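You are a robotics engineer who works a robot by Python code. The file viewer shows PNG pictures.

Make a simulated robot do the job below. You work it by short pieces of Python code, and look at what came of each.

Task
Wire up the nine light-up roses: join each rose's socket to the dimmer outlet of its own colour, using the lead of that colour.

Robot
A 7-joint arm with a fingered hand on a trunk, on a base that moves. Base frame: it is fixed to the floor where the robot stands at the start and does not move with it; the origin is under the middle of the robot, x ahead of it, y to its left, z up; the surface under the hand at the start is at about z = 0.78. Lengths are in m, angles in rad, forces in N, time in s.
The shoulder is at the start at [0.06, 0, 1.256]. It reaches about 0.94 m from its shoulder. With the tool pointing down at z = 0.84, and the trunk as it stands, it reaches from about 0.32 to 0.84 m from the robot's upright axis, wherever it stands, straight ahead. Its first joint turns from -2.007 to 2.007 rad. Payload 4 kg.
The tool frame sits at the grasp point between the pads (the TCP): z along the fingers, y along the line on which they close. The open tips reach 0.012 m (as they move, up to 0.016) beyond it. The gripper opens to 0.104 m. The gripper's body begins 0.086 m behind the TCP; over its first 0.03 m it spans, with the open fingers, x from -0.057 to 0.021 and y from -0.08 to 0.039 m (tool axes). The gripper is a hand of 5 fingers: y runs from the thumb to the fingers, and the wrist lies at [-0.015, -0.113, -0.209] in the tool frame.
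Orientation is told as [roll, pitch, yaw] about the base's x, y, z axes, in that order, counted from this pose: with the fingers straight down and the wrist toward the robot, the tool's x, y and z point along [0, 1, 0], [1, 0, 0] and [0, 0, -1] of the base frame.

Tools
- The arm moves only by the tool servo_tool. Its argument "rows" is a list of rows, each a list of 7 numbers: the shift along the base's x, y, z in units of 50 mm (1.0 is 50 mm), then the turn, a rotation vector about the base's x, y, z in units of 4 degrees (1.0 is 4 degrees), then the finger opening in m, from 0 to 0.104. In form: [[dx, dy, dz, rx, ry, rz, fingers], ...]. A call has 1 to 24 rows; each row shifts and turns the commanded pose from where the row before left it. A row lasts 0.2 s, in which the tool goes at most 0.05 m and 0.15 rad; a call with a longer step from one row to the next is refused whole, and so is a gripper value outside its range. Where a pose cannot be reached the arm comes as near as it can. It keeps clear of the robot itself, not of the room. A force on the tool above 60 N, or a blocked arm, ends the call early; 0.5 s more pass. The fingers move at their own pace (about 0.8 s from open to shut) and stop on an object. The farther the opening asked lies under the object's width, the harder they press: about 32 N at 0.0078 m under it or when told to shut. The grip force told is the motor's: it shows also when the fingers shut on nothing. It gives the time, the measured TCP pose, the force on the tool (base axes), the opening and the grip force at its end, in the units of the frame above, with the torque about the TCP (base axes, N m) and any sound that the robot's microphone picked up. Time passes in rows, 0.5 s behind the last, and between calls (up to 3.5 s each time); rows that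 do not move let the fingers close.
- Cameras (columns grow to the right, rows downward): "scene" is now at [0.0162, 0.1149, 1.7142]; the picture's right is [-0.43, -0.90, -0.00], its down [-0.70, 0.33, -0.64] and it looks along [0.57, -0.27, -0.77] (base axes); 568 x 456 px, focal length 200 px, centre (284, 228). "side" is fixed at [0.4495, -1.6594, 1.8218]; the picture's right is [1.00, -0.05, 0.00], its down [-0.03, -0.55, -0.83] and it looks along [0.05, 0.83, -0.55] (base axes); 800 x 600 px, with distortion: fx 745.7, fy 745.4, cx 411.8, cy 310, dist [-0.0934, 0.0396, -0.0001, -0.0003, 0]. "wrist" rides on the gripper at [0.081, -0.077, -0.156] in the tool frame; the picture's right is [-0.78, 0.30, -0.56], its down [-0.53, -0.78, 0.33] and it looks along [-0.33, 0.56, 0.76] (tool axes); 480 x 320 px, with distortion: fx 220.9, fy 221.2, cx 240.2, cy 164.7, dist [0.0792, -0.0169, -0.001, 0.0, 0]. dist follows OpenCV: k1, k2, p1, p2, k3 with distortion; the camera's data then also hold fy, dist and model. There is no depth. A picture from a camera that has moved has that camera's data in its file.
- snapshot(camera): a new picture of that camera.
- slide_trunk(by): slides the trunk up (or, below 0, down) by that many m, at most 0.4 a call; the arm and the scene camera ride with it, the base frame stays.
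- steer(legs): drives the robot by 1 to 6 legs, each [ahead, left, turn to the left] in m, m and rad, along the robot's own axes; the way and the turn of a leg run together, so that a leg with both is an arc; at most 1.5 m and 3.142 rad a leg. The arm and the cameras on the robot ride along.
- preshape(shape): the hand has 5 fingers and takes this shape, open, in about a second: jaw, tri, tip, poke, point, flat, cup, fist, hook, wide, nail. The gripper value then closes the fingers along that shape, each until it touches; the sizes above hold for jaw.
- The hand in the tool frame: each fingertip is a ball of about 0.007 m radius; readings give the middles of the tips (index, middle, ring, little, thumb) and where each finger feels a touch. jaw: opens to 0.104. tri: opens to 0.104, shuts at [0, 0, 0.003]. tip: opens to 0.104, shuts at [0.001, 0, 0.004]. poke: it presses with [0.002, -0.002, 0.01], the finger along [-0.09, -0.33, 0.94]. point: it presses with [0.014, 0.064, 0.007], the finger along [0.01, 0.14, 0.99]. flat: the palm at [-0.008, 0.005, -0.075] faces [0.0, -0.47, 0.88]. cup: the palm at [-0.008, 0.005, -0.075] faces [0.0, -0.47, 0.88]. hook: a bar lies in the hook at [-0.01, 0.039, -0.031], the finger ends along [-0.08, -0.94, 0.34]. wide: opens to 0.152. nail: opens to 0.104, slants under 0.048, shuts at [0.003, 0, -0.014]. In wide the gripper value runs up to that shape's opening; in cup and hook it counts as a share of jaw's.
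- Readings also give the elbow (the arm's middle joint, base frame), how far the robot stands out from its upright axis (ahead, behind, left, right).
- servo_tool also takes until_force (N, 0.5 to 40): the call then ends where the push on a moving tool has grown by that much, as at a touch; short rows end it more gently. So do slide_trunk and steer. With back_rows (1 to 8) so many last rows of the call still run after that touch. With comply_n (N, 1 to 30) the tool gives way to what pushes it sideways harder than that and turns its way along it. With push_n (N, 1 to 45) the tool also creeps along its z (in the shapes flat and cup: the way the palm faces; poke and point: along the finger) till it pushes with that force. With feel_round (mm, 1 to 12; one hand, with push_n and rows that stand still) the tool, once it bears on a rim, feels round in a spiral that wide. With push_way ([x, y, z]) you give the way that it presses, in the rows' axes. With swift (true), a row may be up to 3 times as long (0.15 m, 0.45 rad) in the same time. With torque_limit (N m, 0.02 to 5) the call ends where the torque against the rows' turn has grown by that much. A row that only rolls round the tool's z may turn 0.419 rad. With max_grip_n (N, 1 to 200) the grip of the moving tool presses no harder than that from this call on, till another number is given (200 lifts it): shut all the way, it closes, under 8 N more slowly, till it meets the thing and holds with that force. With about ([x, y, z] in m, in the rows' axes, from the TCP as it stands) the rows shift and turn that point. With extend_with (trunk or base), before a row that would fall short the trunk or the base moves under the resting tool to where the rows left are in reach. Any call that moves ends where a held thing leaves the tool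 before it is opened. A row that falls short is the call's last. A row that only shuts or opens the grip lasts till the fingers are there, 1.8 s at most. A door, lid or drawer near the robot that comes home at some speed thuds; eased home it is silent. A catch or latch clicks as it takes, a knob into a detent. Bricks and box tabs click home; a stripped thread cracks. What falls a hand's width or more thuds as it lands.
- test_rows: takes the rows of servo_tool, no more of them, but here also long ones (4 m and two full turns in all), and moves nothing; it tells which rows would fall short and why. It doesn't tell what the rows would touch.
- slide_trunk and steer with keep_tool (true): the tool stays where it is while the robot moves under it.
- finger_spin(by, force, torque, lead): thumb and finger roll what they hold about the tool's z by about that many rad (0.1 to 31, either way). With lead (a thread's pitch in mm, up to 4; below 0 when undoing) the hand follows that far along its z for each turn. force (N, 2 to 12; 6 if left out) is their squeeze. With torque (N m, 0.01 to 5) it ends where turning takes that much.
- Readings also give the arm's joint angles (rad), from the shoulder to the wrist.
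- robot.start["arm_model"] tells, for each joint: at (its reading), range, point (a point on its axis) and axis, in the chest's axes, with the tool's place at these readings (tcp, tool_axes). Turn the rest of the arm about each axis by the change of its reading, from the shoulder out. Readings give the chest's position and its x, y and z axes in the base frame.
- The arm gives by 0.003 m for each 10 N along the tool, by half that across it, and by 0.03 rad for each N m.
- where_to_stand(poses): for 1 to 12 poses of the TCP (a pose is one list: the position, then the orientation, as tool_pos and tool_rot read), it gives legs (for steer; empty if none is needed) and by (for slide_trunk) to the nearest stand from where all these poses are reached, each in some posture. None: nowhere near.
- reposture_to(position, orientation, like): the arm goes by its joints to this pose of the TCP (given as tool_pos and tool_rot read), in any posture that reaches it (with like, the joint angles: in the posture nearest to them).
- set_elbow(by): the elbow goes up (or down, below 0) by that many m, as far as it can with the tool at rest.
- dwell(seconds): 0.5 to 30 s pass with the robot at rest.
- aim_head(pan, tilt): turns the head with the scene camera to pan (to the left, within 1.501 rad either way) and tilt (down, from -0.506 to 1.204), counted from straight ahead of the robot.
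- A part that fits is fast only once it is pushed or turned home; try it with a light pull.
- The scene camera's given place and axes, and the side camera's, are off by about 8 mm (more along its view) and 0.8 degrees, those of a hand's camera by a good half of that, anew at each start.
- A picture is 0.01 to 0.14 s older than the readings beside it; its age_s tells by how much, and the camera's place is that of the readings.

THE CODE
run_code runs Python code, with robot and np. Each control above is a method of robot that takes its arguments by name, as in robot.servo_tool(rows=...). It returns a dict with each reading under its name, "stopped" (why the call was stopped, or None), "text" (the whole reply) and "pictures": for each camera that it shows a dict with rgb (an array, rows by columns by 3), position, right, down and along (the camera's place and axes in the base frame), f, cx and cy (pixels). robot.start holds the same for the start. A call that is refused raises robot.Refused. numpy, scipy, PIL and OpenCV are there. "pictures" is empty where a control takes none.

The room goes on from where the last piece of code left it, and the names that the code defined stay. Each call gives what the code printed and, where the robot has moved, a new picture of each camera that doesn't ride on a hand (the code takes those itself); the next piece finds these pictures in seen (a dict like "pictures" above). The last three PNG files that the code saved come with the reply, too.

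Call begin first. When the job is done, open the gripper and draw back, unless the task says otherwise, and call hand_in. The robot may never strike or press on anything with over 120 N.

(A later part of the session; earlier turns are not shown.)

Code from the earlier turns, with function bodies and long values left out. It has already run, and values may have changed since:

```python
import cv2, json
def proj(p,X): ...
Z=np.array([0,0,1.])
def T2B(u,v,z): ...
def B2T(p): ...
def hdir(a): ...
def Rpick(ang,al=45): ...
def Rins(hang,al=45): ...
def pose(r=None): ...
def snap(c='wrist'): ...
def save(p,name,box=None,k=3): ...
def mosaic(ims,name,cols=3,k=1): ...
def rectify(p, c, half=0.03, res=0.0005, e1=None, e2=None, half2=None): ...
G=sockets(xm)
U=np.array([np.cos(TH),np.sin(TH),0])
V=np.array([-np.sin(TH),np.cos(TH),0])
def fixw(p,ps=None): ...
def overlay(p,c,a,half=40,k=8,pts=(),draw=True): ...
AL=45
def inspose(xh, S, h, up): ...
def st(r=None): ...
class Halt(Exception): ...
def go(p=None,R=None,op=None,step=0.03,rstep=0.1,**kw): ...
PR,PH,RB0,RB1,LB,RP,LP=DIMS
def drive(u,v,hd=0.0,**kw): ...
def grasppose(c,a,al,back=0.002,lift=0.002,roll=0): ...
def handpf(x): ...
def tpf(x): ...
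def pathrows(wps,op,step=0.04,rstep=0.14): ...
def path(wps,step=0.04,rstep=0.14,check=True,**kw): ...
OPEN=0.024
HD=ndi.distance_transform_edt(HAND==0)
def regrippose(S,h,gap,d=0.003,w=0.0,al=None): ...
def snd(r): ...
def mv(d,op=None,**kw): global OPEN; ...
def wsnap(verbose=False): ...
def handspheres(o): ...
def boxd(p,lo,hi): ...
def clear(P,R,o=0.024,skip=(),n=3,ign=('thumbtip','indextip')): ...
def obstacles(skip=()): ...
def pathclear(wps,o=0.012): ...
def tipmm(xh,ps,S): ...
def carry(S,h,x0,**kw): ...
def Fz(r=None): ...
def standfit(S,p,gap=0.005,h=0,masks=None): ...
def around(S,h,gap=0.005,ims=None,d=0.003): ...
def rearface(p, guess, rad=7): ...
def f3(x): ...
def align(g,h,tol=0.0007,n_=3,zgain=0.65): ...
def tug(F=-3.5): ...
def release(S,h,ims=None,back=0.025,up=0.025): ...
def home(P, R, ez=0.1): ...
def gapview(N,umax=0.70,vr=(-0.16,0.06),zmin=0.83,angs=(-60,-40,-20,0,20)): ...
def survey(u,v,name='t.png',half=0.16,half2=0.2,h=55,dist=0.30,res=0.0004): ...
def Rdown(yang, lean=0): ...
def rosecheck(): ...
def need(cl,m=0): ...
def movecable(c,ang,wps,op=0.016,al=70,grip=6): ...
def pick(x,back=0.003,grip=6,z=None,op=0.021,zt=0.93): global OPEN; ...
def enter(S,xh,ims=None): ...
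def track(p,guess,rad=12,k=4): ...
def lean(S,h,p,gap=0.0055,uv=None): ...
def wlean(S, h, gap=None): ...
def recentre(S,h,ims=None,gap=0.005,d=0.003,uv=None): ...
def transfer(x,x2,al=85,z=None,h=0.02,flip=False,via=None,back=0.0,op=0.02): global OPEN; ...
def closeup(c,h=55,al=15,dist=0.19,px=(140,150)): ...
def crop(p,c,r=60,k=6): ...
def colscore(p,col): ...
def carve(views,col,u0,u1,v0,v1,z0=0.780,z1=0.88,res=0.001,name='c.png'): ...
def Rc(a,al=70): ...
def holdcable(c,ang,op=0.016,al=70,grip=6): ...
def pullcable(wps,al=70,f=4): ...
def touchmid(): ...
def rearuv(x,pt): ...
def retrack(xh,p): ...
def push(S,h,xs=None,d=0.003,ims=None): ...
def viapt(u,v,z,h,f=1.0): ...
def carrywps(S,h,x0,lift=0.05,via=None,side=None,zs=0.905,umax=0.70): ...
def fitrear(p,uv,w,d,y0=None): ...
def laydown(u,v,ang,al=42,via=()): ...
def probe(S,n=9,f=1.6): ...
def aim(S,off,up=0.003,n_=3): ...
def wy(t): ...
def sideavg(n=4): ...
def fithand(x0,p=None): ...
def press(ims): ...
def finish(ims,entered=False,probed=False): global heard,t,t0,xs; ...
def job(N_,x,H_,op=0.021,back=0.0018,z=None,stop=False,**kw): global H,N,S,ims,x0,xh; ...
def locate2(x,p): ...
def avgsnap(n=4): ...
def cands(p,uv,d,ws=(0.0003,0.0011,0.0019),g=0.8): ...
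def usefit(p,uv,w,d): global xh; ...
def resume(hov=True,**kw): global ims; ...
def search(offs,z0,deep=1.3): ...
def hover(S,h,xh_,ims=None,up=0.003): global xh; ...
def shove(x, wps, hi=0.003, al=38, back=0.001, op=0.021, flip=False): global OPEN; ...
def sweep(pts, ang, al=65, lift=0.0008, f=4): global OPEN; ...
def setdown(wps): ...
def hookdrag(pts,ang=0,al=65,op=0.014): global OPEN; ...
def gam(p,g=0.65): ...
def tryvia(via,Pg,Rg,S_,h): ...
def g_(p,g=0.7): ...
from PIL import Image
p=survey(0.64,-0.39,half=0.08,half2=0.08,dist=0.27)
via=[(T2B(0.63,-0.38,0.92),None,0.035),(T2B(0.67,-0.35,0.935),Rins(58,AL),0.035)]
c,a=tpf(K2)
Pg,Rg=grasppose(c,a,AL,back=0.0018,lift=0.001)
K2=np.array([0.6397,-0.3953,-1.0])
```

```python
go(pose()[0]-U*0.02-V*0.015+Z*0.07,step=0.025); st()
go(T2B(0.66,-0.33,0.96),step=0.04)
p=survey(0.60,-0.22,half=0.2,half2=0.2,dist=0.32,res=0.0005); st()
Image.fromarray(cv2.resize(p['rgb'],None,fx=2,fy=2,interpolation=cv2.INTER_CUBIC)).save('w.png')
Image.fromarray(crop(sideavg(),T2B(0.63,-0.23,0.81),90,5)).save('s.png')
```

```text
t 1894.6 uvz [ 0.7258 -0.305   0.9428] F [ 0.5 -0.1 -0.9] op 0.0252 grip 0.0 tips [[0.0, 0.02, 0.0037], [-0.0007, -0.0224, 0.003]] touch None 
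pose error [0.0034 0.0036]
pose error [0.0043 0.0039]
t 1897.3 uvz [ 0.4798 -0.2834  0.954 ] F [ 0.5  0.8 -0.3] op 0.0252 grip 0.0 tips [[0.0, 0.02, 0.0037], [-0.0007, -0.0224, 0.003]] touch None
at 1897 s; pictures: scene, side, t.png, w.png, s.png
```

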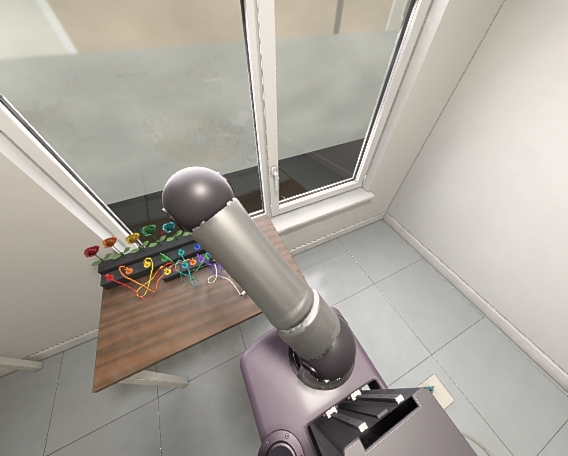

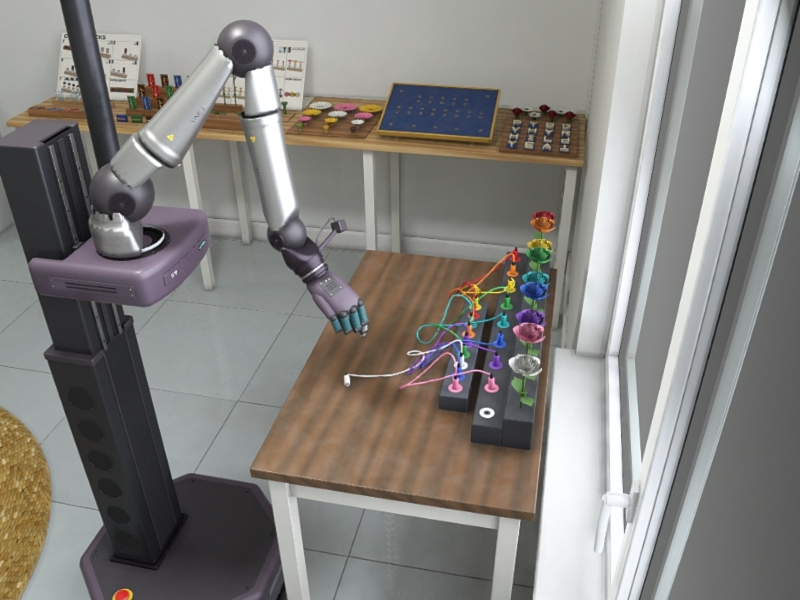

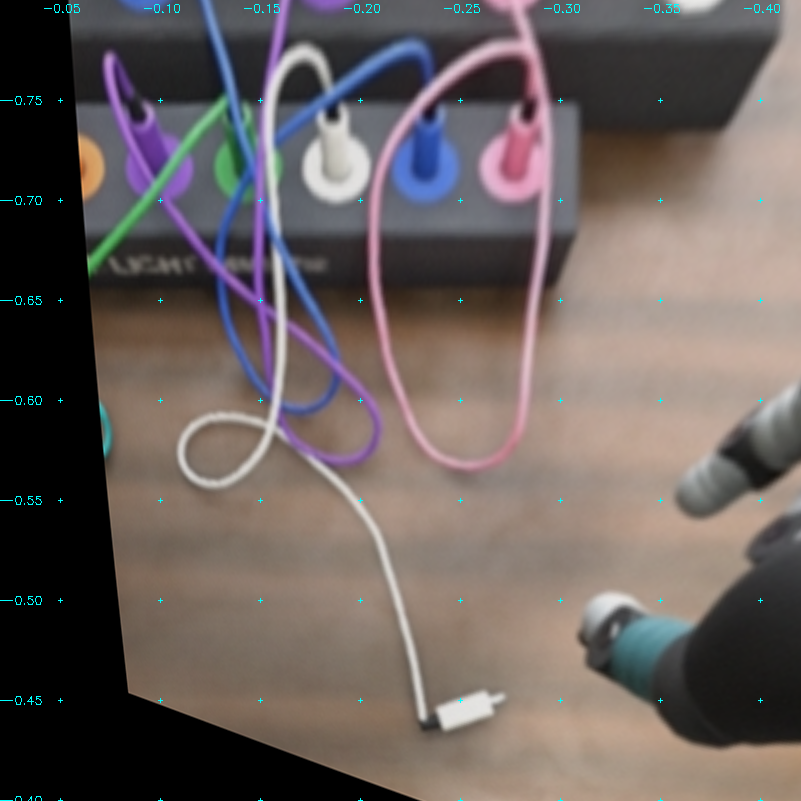

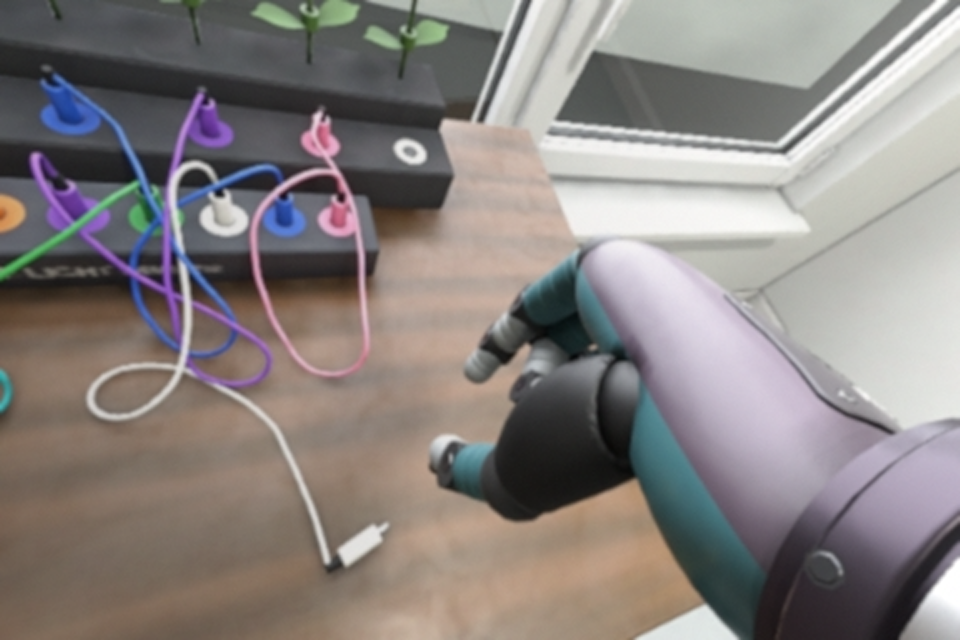

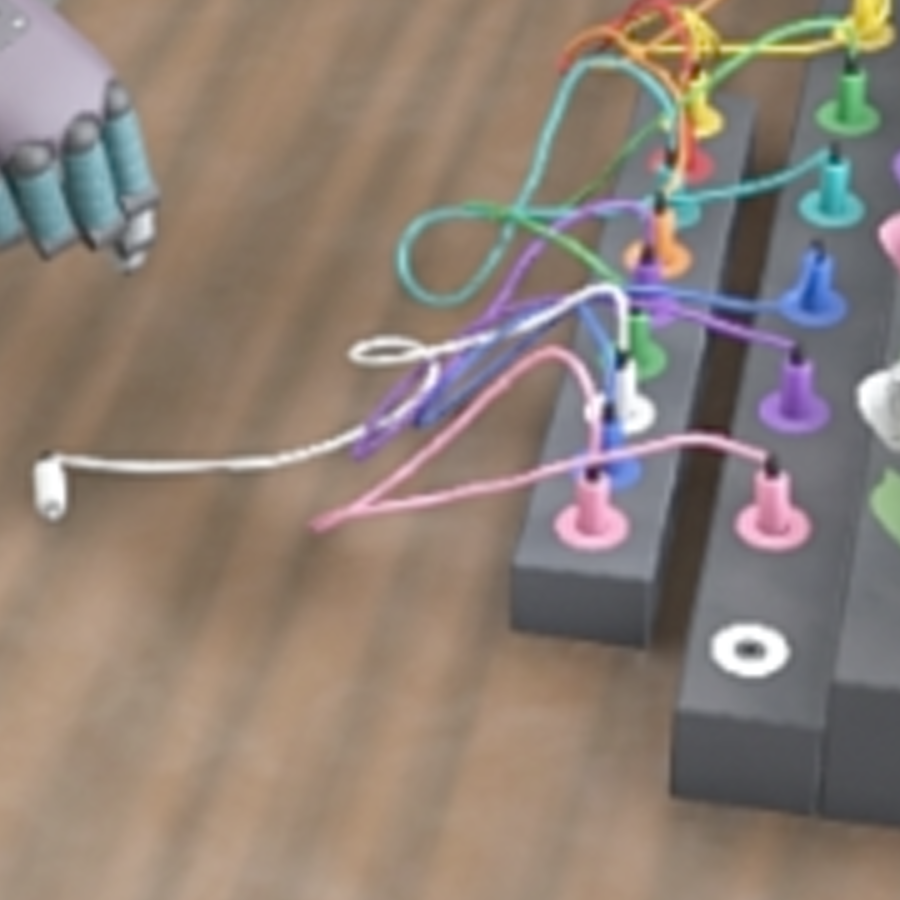

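```python
p=survey(0.47,-0.25,half=0.08,half2=0.08,dist=0.27); st()
W1=locate2(np.array([0.446,-0.252,-74.]),p)
via=[(T2B(0.47,-0.255,0.90),None,0.03),(T2B(0.54,-0.28,0.945),Rins(70,AL),0.03),(T2B(0.66,-0.33,0.945),Rins(58,AL),0.03)]
c,a=tpf(W1); Pg,Rg=grasppose(c,a,AL,back=0.0018,lift=0.001); print(clear(Pg,Rg,0.02))
x_=np.array([0.002,0.0,0.003,36,0]); print(tryvia(via,Pg,Rg,G[('r','white')],58))
for h_ in (50,58,66): print(h_,clear(*inspose([0.002,0.001,0.003,38,0],G[('r','white')],h_,-0.010),0.02,n=4))
```

```text
pose error [0.0043 0.0039]
t 1899.5 uvz [ 0.3777 -0.3139  0.9459] F [-0.3  0.4  0.9] op 0.0252 grip 0.0 tips [[0.0, 0.02, 0.0037], [-0.0007, -0.0224, 0.003]] touch None 
located [  0.4453  -0.2522 -70.5811] [  0.4444  -0.2513 -68.4511] -> [  0.445   -0.2519 -69.8356]
[(8, 'indexDIP', 'table'), (12, 'thumbIP', 'table'), (17, 'indexPIP', 'table')]
(13, 'every row is in reach')
50 [(7, 'indextip', 'rosefront'), (8, 'thumbtip', 'rosefront'), (14, 'indexDIP', 'roseback'), (16, 'indexPIP', 'roseback')]
58 [(7, 'indextip', 'rosefront'), (8, 'thumbtip', 'rosefront'), (10, 'indexDIP', 'roseback'), (12, 'indexPIP', 'roseback')]
66 [(7, 'indexDIP', 'roseback'), (7, 'indextip', 'rosefront'), (8, 'thumbtip', 'rosefront'), (9, 'indexPIP', 'roseback')]
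at 1899 s; pictures: scene, side, t.png
```

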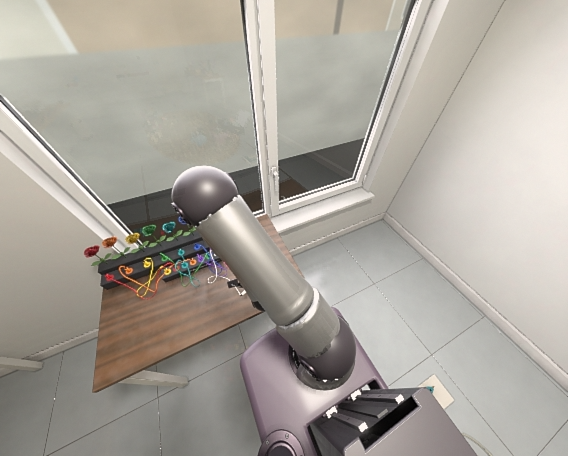

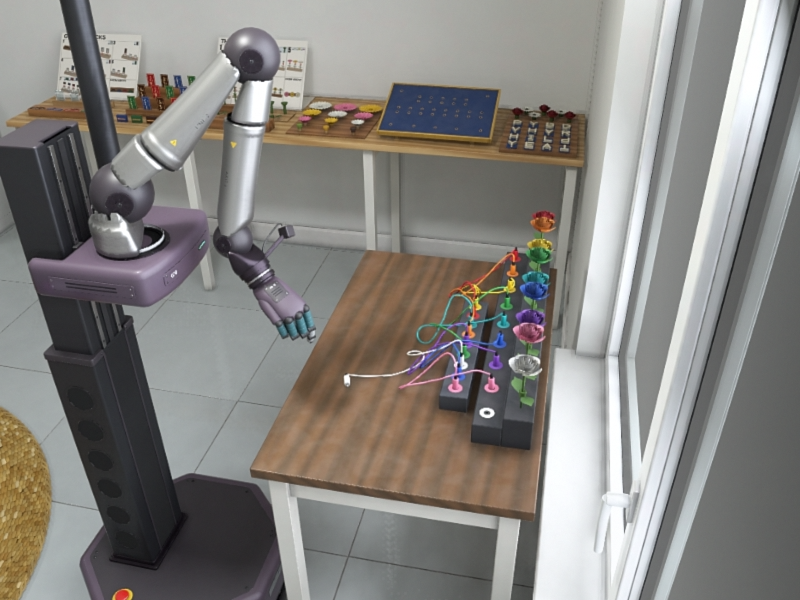

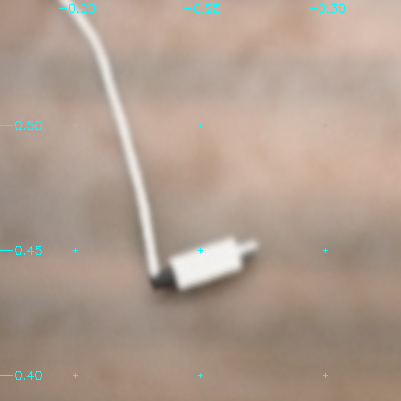

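```python
N=('r','white'); S=G[N]; H=58
x0=pick(np.array([0.445,-0.252,-70.5]),back=0.0018,op=0.020)
p0=pose()[0]
path([(p0+Z*0.015,None,0.008),(p0+Z*0.07,None,0.025)]+via[:2]); st()
p=avgsnap()
Image.fromarray(cv2.resize(p['rgb'],None,fx=2,fy=2,interpolation=cv2.INTER_CUBIC)).save('w.png')
Image.fromarray(crop(sideavg(),T2B(0.61,-0.23,0.85),90,5)).save('s.png')
```

```text
clearance (8, 'indexDIP', 'table')
clearance (28, 'indexDIP', 'table')
STOPPED: stopped in row 10: the force on the tool changed by as much as was asked; the commanded pose now lies on the row's line, as far along as the tool got
t 1907.6 uvz [ 0.4443 -0.2479  0.7896] F [1.1 0.5 0.9] op 0.0204 grip 0.1 tips [[-0.0001, 0.017, 0.0046], [-0.0003, -0.0182, 0.0037]] touch [[0.0031, 0.0179, 0.0117], None, None, None, [0.0031, -0.0207, 0.0118]] 
t 1908.5 uvz [ 0.4443 -0.2469  0.7892] F [-0.1 -0.1  0.8] op 0.0099 grip 3.9 tips [[0.001, 0.011, 0.0046], [0.0003, -0.0126, 0.004]] touch [[0.0025, 0.0073, 0.0068], None, None, None, [0.0018, -0.0071, 0.0039]] 
at the pick w,y,d [-0.0002 -0.001   0.0023]
t 1913.3 uvz [ 0.5399 -0.2797  0.9448] F [ 0.6 -0.3 -0.9] op 0.0107 grip 3.1 tips [[0.001, 0.011, 0.0046], [0.0003, -0.0126, 0.004]] touch [[0.0011, 0.0051, 0.0039], None, None, None, [0.0018, -0.0079, 0.0038]]
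at 1913 s; pictures: scene, side, w.png, s.png
```

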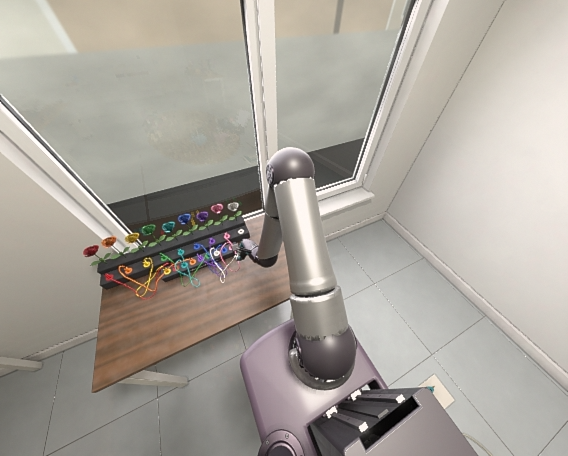

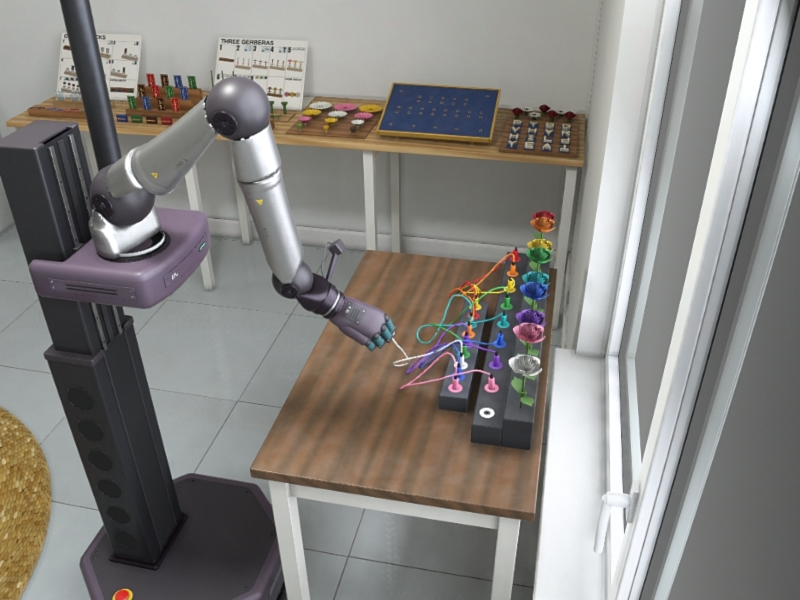

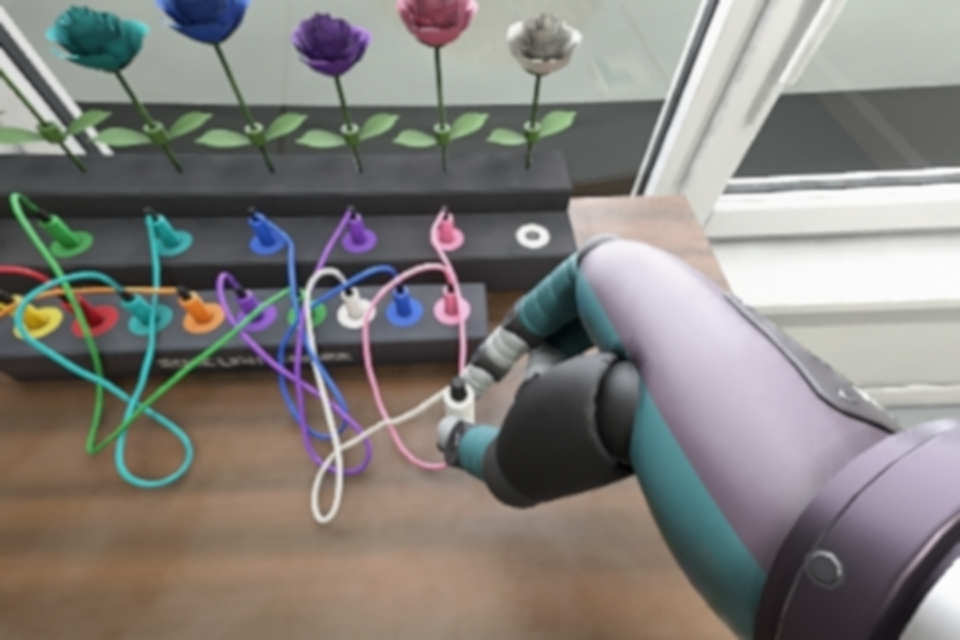

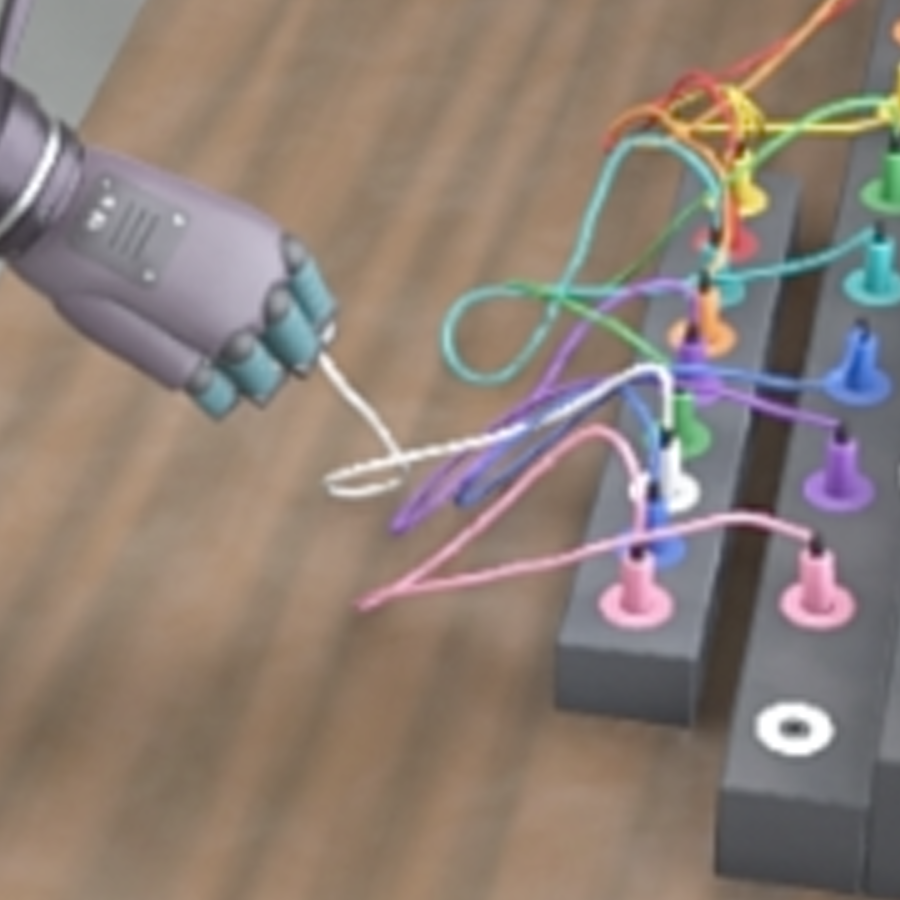

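```python
ims=[]
try:
    wps=carrywps(S,H,x0,via=via[2:],zs=0.925,umax=0.745)[2:]; cl=pathclear(wps); print('clearance',cl); need([cl] if isinstance(cl,tuple) else cl,0)
    path(wps); st()
    xh,p=fithand(x0); ims=[overlay(p,*handpf(xh),22,9),overlay(p,*handpf(xh),22,9,draw=False)]
    if abs(xh[3]-AL-1)>8 or not -0.0003<xh[0]<0.0036 or abs(xh[1]-(touchmid() or 0))>0.0022: raise Halt('odd pose in the hand')
    hover(S,H,xh)
    finish(ims)
finally:
    if ims: mosaic(ims,'m.png',6,k=0.72)
```

```text
clearance (31, 'indexDIP', 'roses')
clearance (31, 'indexDIP', 'roses')
t 1916.4 uvz [ 0.7414 -0.3827  0.8773] F [-0.  -0.2  0.3] op 0.0083 grip 2.8 tips [[0.001, 0.011, 0.0046], [0.0003, -0.0126, 0.004]] touch [[0.0013, 0.0066, 0.004], None, None, None, [0.0014, -0.0078, 0.004]] 
in hand [ 0.0021  0.      0.0023 33.8838  0.1263] 26.0 touch mid -0.0005999999999999998
   tracked: y 0.1 mm (touch mid -0.2), angle 32.9, match 0.93
   hover 0 rings; tip w,y,z [2.3 0.1 2.5] readings [2.1 0.8 2.9]
   tracked: y 0.1 mm (touch mid -0.7), angle 32.9, match 0.91
   hover 0 rings; tip w,y,z [ 0.1 -1.5  2.4] readings [-0.3 -1.4  2.5]
   tracked: y 0.1 mm (touch mid -0.8), angle 32.9, match 0.91
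   hover 0 rings; tip w,y,z [-0.7 -0.9  3.5] readings [-0.8 -0.6  2.4]
t 1918.8 uvz [ 0.7608 -0.3514  0.8604] F [-0.8 -0.3  0.4] op 0.0084 grip 2.9 tips [[0.001, 0.011, 0.0046], [0.0003, -0.0126, 0.004]] touch [[0.0003, 0.0051, 0.0043], None, None, None, [0.0022, -0.0067, 0.004]] 
   probe: stopped True tip [-0.8 -1.1 -4.2] readings [-0.4 -1.1 -3.9] F -0.4
   tracked: y 0.1 mm (touch mid -0.6), angle 26.0, match 0.72
   tracked: y 1.1 mm (touch mid -0.6), angle 36.9, match 0.88
   1.7 N: tip [-1.9  0.1 -7.3] rear off axis, off pinch, pinch y, gap [-2.2  2.2 -0.   3.7]
   tracked: y 1.8 mm (touch mid -0.5), angle 37.0, match 0.86
   4.4 N: tip [-2.4 -0.2 -9.6] rear off axis, off pinch, pinch y, gap [-2.9  2.  -0.4  1.8]
   lean w,y deg [-7.9 -2.6] match 0.83
   pinch off by w,y,z [ 3.4 -0.4  6.1]
   pinch off by w,y,z [-0.2  0.5  2.5]
   pinch off by w,y,z [-1.5  0.2  0.4]
   pinch off by w,y,z [1.2 0.4 0.2]
   rear face off axis -0.1, off pinch 3.2, pinch y -0.4, gap -1.6 mm; match 0.89
t 1930.5 uvz [ 0.7616 -0.352   0.8541] F [ 0.9 -1.2  0.5] op 0.005 grip 9.0 tips [[0.0014, 0.008, 0.0046], [-0.0002, -0.0129, 0.0025]] touch [[0.0019, 0.004, 0.0058], None, None, None, [0.0021, -0.0074, 0.0025]] 
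push (mm over seated/N/lean mm(Fw,Fy)): 4.1/2.7/0.8(-0.2,1.0), 2.6/5.6/0.1(-0.9,0.5), -2.8/2.0/7.7(-2.9,0.5), -4.0/2.4/6.9(-2.7,0.9), -5.2/2.1/6.7(-2.1,0.2), -6.2/2.1/6.7(-2.2,1.0), -8.2/5.7/5.5(-2.5,-1.3) []
t 1937.7 uvz [ 0.7588 -0.3571  0.8415] F [-2.4 -1.4  5.7] op 0.0008 grip 4.5 tips [[0.0021, 0.0042, 0.0043], [0.0002, -0.0051, 0.0016]] touch [None, None, None, None, [-0.0022, -0.0039, 0.0073]] 
   lean w,y deg [ 6.9 -0.9] match 0.96
   pinch off by w,y,z [12.6 -1.2 10.7]
   pinch off by w,y,z [ 3.1 -0.6  3.8]
   pinch off by w,y,z [ 0.8 -0.4  1.2]
   pinch off by w,y,z [ 0.7 -0.3  1.1]
   rear face off axis 3.4, off pinch 1.1, pinch y 0.2, gap 5.0 mm; match 0.93
   rear face off axis 2.4, off pinch 0.6, pinch y 0.2, gap 5.6 mm; match 0.90
   rear face off axis 0.4, off pinch 0.1, pinch y -1.1, gap 3.8 mm; match 0.84
t 1945.0 uvz [ 0.7622 -0.3488  0.8521] F [ 0.6  0.8 -0.2] op 0.0061 grip 19.7 tips [[0.0023, 0.0102, 0.0041], [0.0003, -0.0101, 0.0032]] touch [[0.0017, 0.0061, 0.0042], None, None, None, [0.0009, -0.0058, 0.004]] 
push (mm over seated/N/lean mm(Fw,Fy)): 2.6/0.9/-0.2(0.9,-0.1), 0.5/4.9/0.2(0.6,-0.1), 1.0/6.3/-0.9(0.1,-0.3), -0.2/8.3/0.5(-0.3,-0.6), -0.2/10.3/0.7(-1.1,-1.4), -1.2/11.5/-0.2(-0.4,-0.6), -3.2/8.5/0.1(-0.8,0.8) SNAP, -4.0/8.6/-0.6(-1.0,0.4), -4.4/11.7/-0.3(-1.2,-0.4), -4.6/13.9/0.5(-1.9,-1.4) ['heard: snap']
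t 1954.0 uvz [ 0.7638 -0.3487  0.8451] F [-2.2 -0.9 13.9] op 0.0065 grip 19.8 tips [[0.0011, 0.0103, 0.0043], [0.0011, -0.0106, 0.0037]] touch [[0.0002, 0.0059, 0.0038], None, None, None, [0.002, -0.0057, 0.0036]] 
pose error [0.0034 0.    ]
DONE 18 ('r', 'white')
at 1958 s; pictures: scene, side, m.png
```

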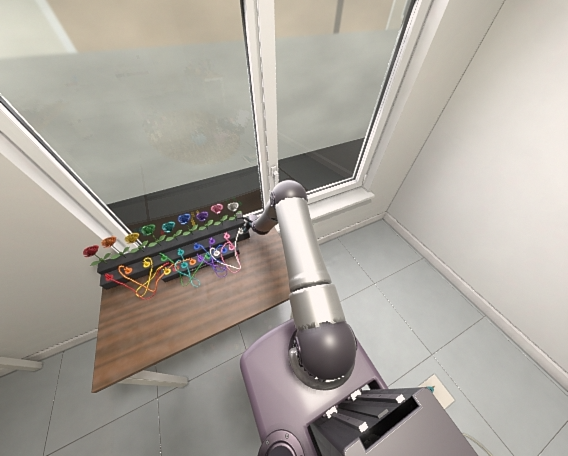

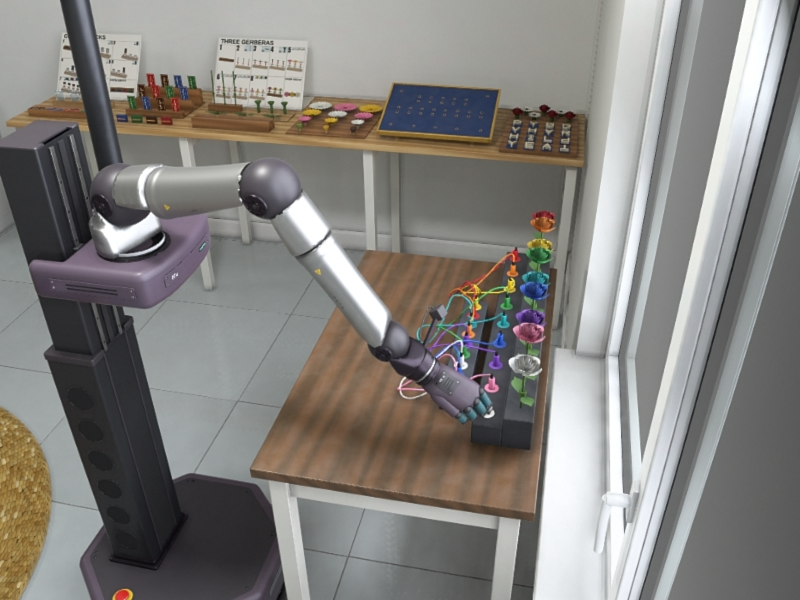

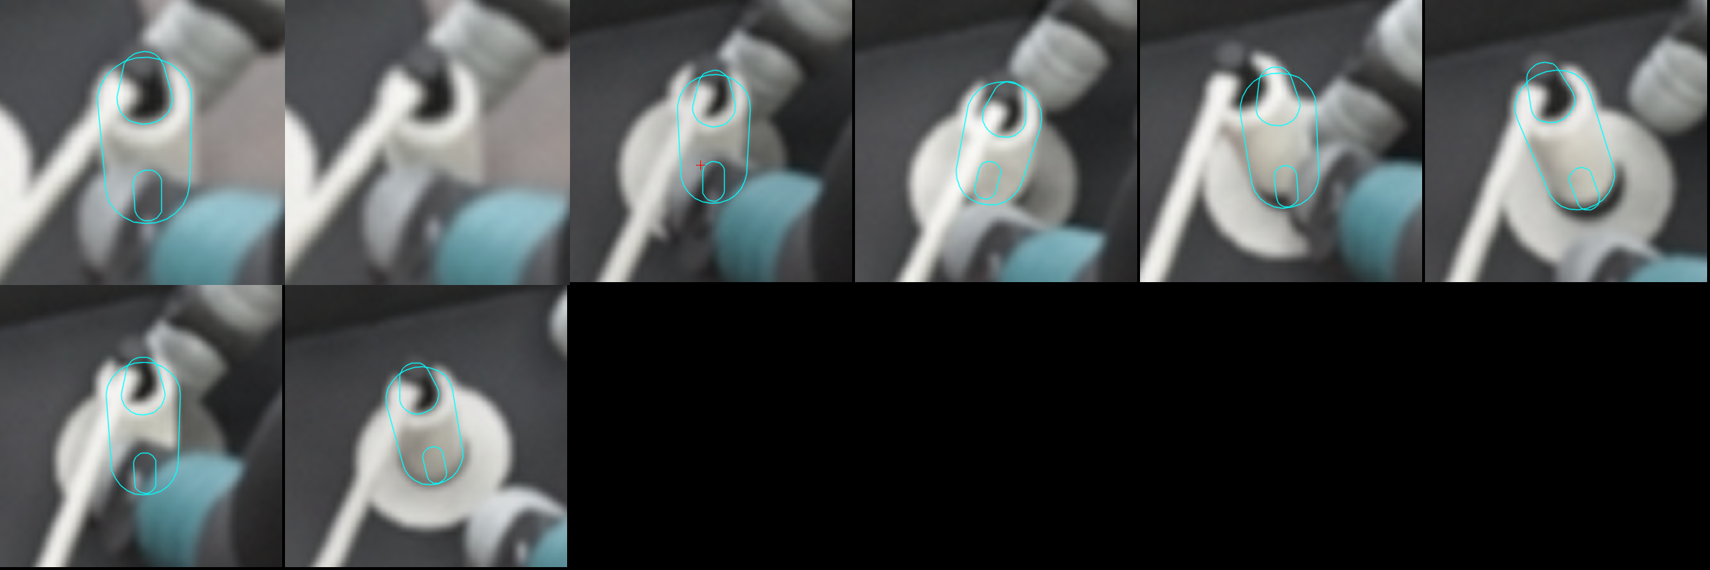

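```python
go(pose()[0]-U*0.02-V*0.015+Z*0.07,step=0.025); go(T2B(0.62,-0.40,0.97),step=0.04); st()
sv=sideavg(6)
Image.fromarray(crop(sv,T2B(0.71,-0.03,0.85),110,5)).save('s.png')
```

```text
pose error [0.0034 0.0037]
t 1960.7 uvz [ 0.6207 -0.4034  0.9697] F [ 0.4  0.8 -0.1] op 0.0264 grip 0.1 tips [[0.0, 0.0201, 0.0038], [0.0, -0.0206, 0.0032]] touch None 
at 1961 s; pictures: scene, side, s.png
```

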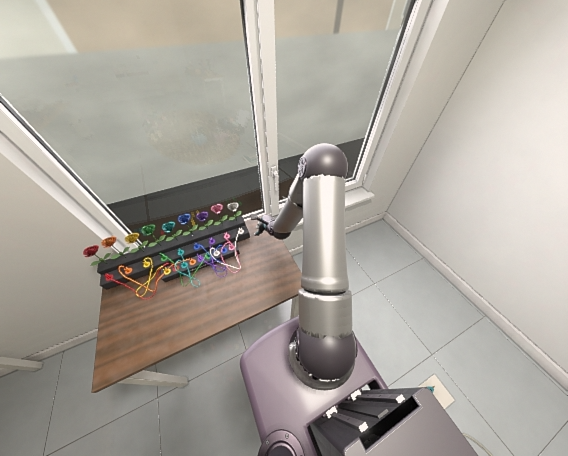

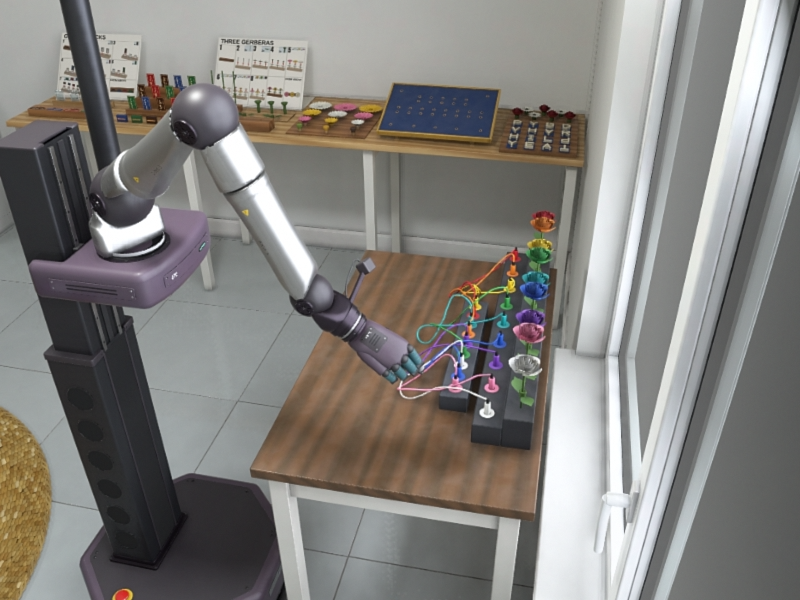

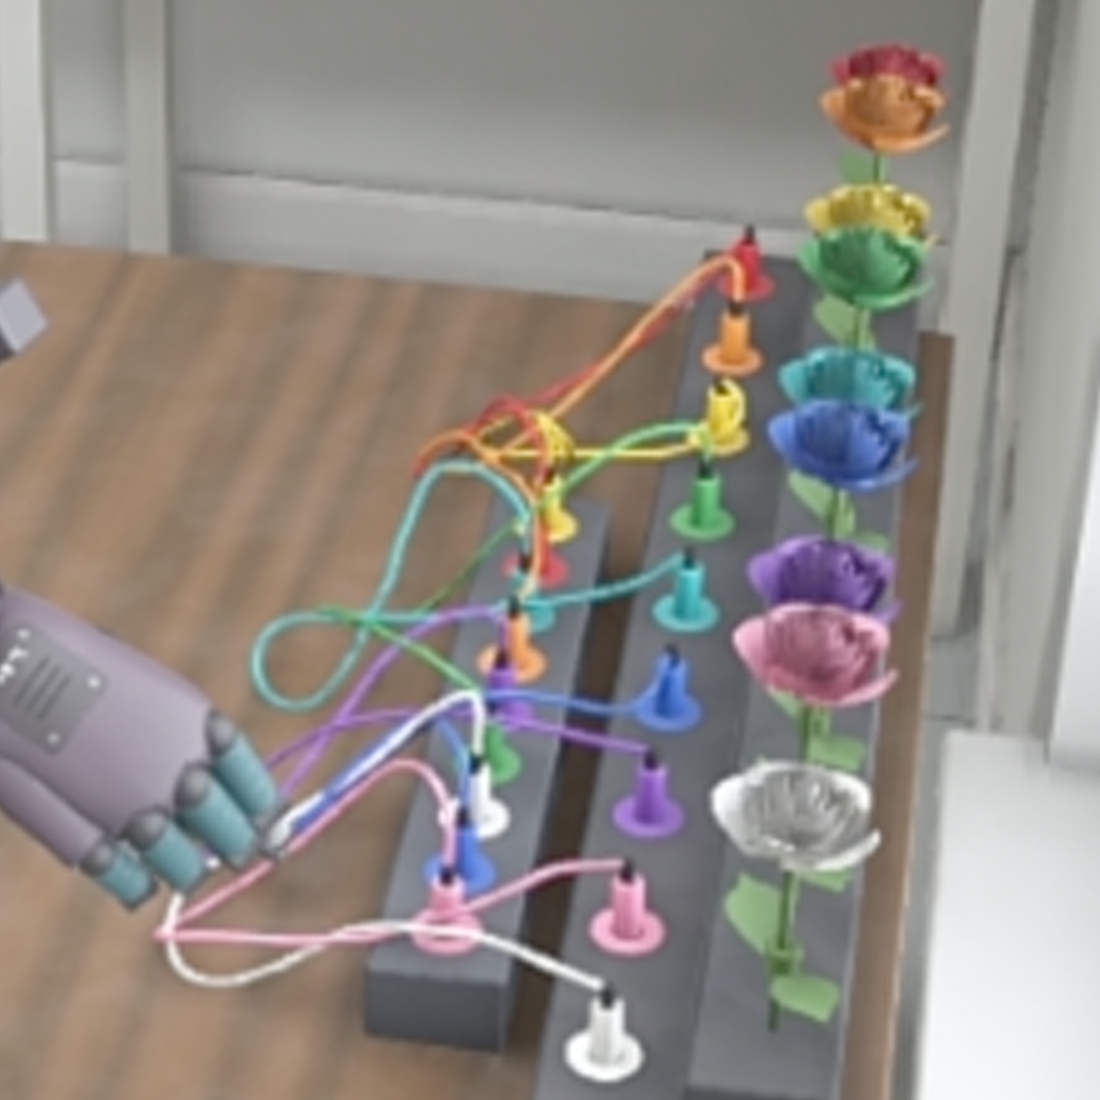

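```python
go(T2B(0.55,-0.38,1.0),step=0.04)
drive(0.0,-0.12); st()
Rv=Rpick(-35,35)
VW=[]
w=[(T2B(0.58,-0.30,1.0),Rv,0.04),(T2B(0.68,-0.36,0.955),Rv,0.04)]
print(pathclear(w,0.026)); rows=pathrows(w+[(T2B(0.68,0.25,0.955),Rv)],OPEN,0.15,0.45); print(len(rows),robot.test_rows(rows=rows[:24])['text'][:300])
print(clear(T2B(0.68,-0.36,0.955),Rv,0.026,n=4), clear(T2B(0.68,0.0,0.955),Rv,0.026,n=4))
```

```text
base (array([ 0.0019, -0.1281]), np.float64(0.003658786462544028)) None
t 1963.9 uvz [ 0.5435 -0.1385  1.0004] F [ 0.5 -0.6 -0.7] op 0.0264 grip 0.0 tips [[0.0, 0.0201, 0.0038], [0.0, -0.0206, 0.0032]] touch None 
(92, 'indextip', 'roses')
14 every row is in reach
fingertips at the last pose, as now bent (base frame): [[0.739, 0.079, 0.953], [0.697, 0.092, 0.99], [0.696, 0.088, 1.008], [0.696, 0.087, 1.021], [0.707, 0.053, 0.954]]
[(92, 'indextip', 'roses'), (94, 'indexDIP', 'roses'), (97, 'ring', 'roses'), (98, 'indexPIP', 'roses')] [(88, 'indextip', 'd-red'), (89, 'thumbtip', 'd-teal'), (91, 'thumbtip', 'd-red'), (92, 'indextip', 'd-yellow')]
at 1964 s; pictures: scene, side
```

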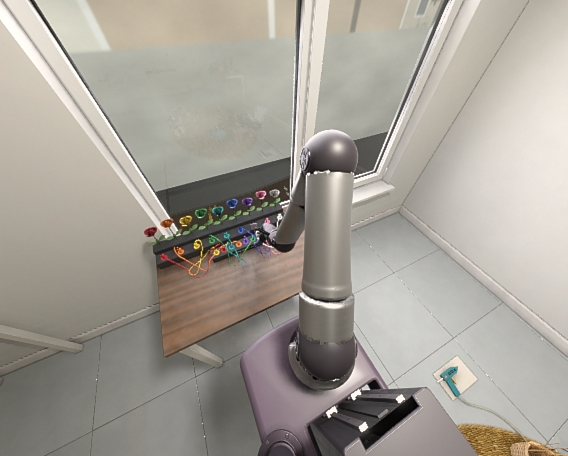

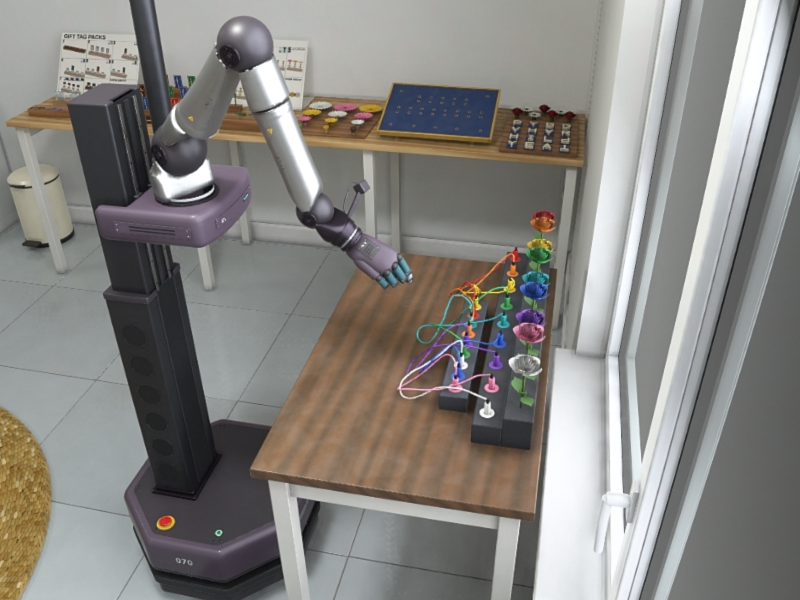

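```python
path(w); st()
def avgw(n=3):
    ps=[fixw(snap()) for i in range(n)]; p=ps[-1]; p['rgb']=np.mean([q['rgb'] for q in ps],0).astype(np.uint8); return p
for v_ in (-0.36,-0.28,-0.20,-0.12,-0.04,0.04,0.14,0.24):
    go(T2B(0.68,v_,0.955),Rv,step=0.04,until_force=None) if False else go(T2B(0.68,v_,0.955),Rv,step=0.04)
    VW.append(avgw())
st()
def plugview(n,p,g=0.8):
    S_=G[n]; d=S_-p['position']; dist=np.linalg.norm(d); d/=dist; e2=np.cross(Z,d); e2/=np.linalg.norm(e2); e1=np.cross(d,e2)
    c=S_+Z*0.012; res=0.0002; half=0.027; h2=0.02
    im=rectify(p,c,half,res,e1=e1,e2=e2,half2=h2)[0].copy(); im=(255*(im/255.)**g).astype(np.uint8)
    def tf(X):
        o=p['position']; r=X-o; t=((c-o)@d)/(r@d); Y=o+r*t[:,None]-c
        return np.c_[(h2-Y@e2)/res,(half-Y@e1)/res]
    for zz,rr in ((0,0.0153),(2*PH,PR)):
        X=np.array([S_+Z*zz+rr*hdir(a_) for a_ in range(0,360,30)])
        for q in tf(X): cv2.circle(im,(int(q[0]),int(q[1])),1,(0,255,255) if 'teal' not in n else (255,0,0),-1)
    cv2.putText(im,n[0]+'-'+n[1],(3,14),cv2.FONT_HERSHEY_SIMPLEX,0.5,(255,255,255),1,cv2.LINE_AA); return im
def bestviews(n,VW,k=2):
    sc=[]
    for i,p in enumerate(VW):
        uv=proj(p,np.array([G[n],G[n]+Z*0.035]))
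        if (uv>12).all() and (uv[:,0]<468).all() and (uv[:,1]<308).all() and min(HD[int(b),int(a)] for a,b in uv)>4: sc.append((np.linalg.norm(G[n]-p['position']),i))
    return [i for _,i in sorted(sc)[:k]]
for kind in 'dr':
    ns=sorted([n for n in G if n[0]==kind],key=lambda n:-B2T(G[n])[1])
    bv=[bestviews(n,VW) for n in ns]; print(bv)
    mosaic([plugview(n,VW[b[j if j<len(b) else 0]]) for j in (0,1) for n,b in zip(ns,bv)],kind+'.png',9)
Image.fromarray(np.hstack([cv2.resize(np.rot90(VW[i]['rgb']),None,fx=1.4,fy=1.4,interpolation=cv2.INTER_CUBIC) for i in (7,5,3,1)])).save('w.png')
```

```text
t 1968.3 uvz [ 0.6802 -0.3606  0.9569] F [-0.5  0.3 -0.5] op 0.0264 grip 0.0 tips [[0.0, 0.0201, 0.0038], [0.0, -0.0206, 0.0032]] touch None 
pose error [0.0048 0.002 ]
pose error [0.0046 0.0064]
pose error [0.0035 0.0043]
t 1977.9 uvz [0.6816 0.2398 0.9553] F [-0.2  0.6  0.3] op 0.0264 grip 0.0 tips [[0.0, 0.0201, 0.0038], [0.0, -0.0206, 0.0032]] touch None 
[[5, 4], [4, 5], [4, 3], [3, 4], [2, 3], [2, 3], [2, 1], [1, 2], [1, 0]]
[[7, 6], [6, 7], [6, 5], [5, 4], [4, 3], [2, 3], [2, 1], [1, 0], [0, 1]]
at 1978 s; pictures: scene, side, d.png, r.png, w.png
```

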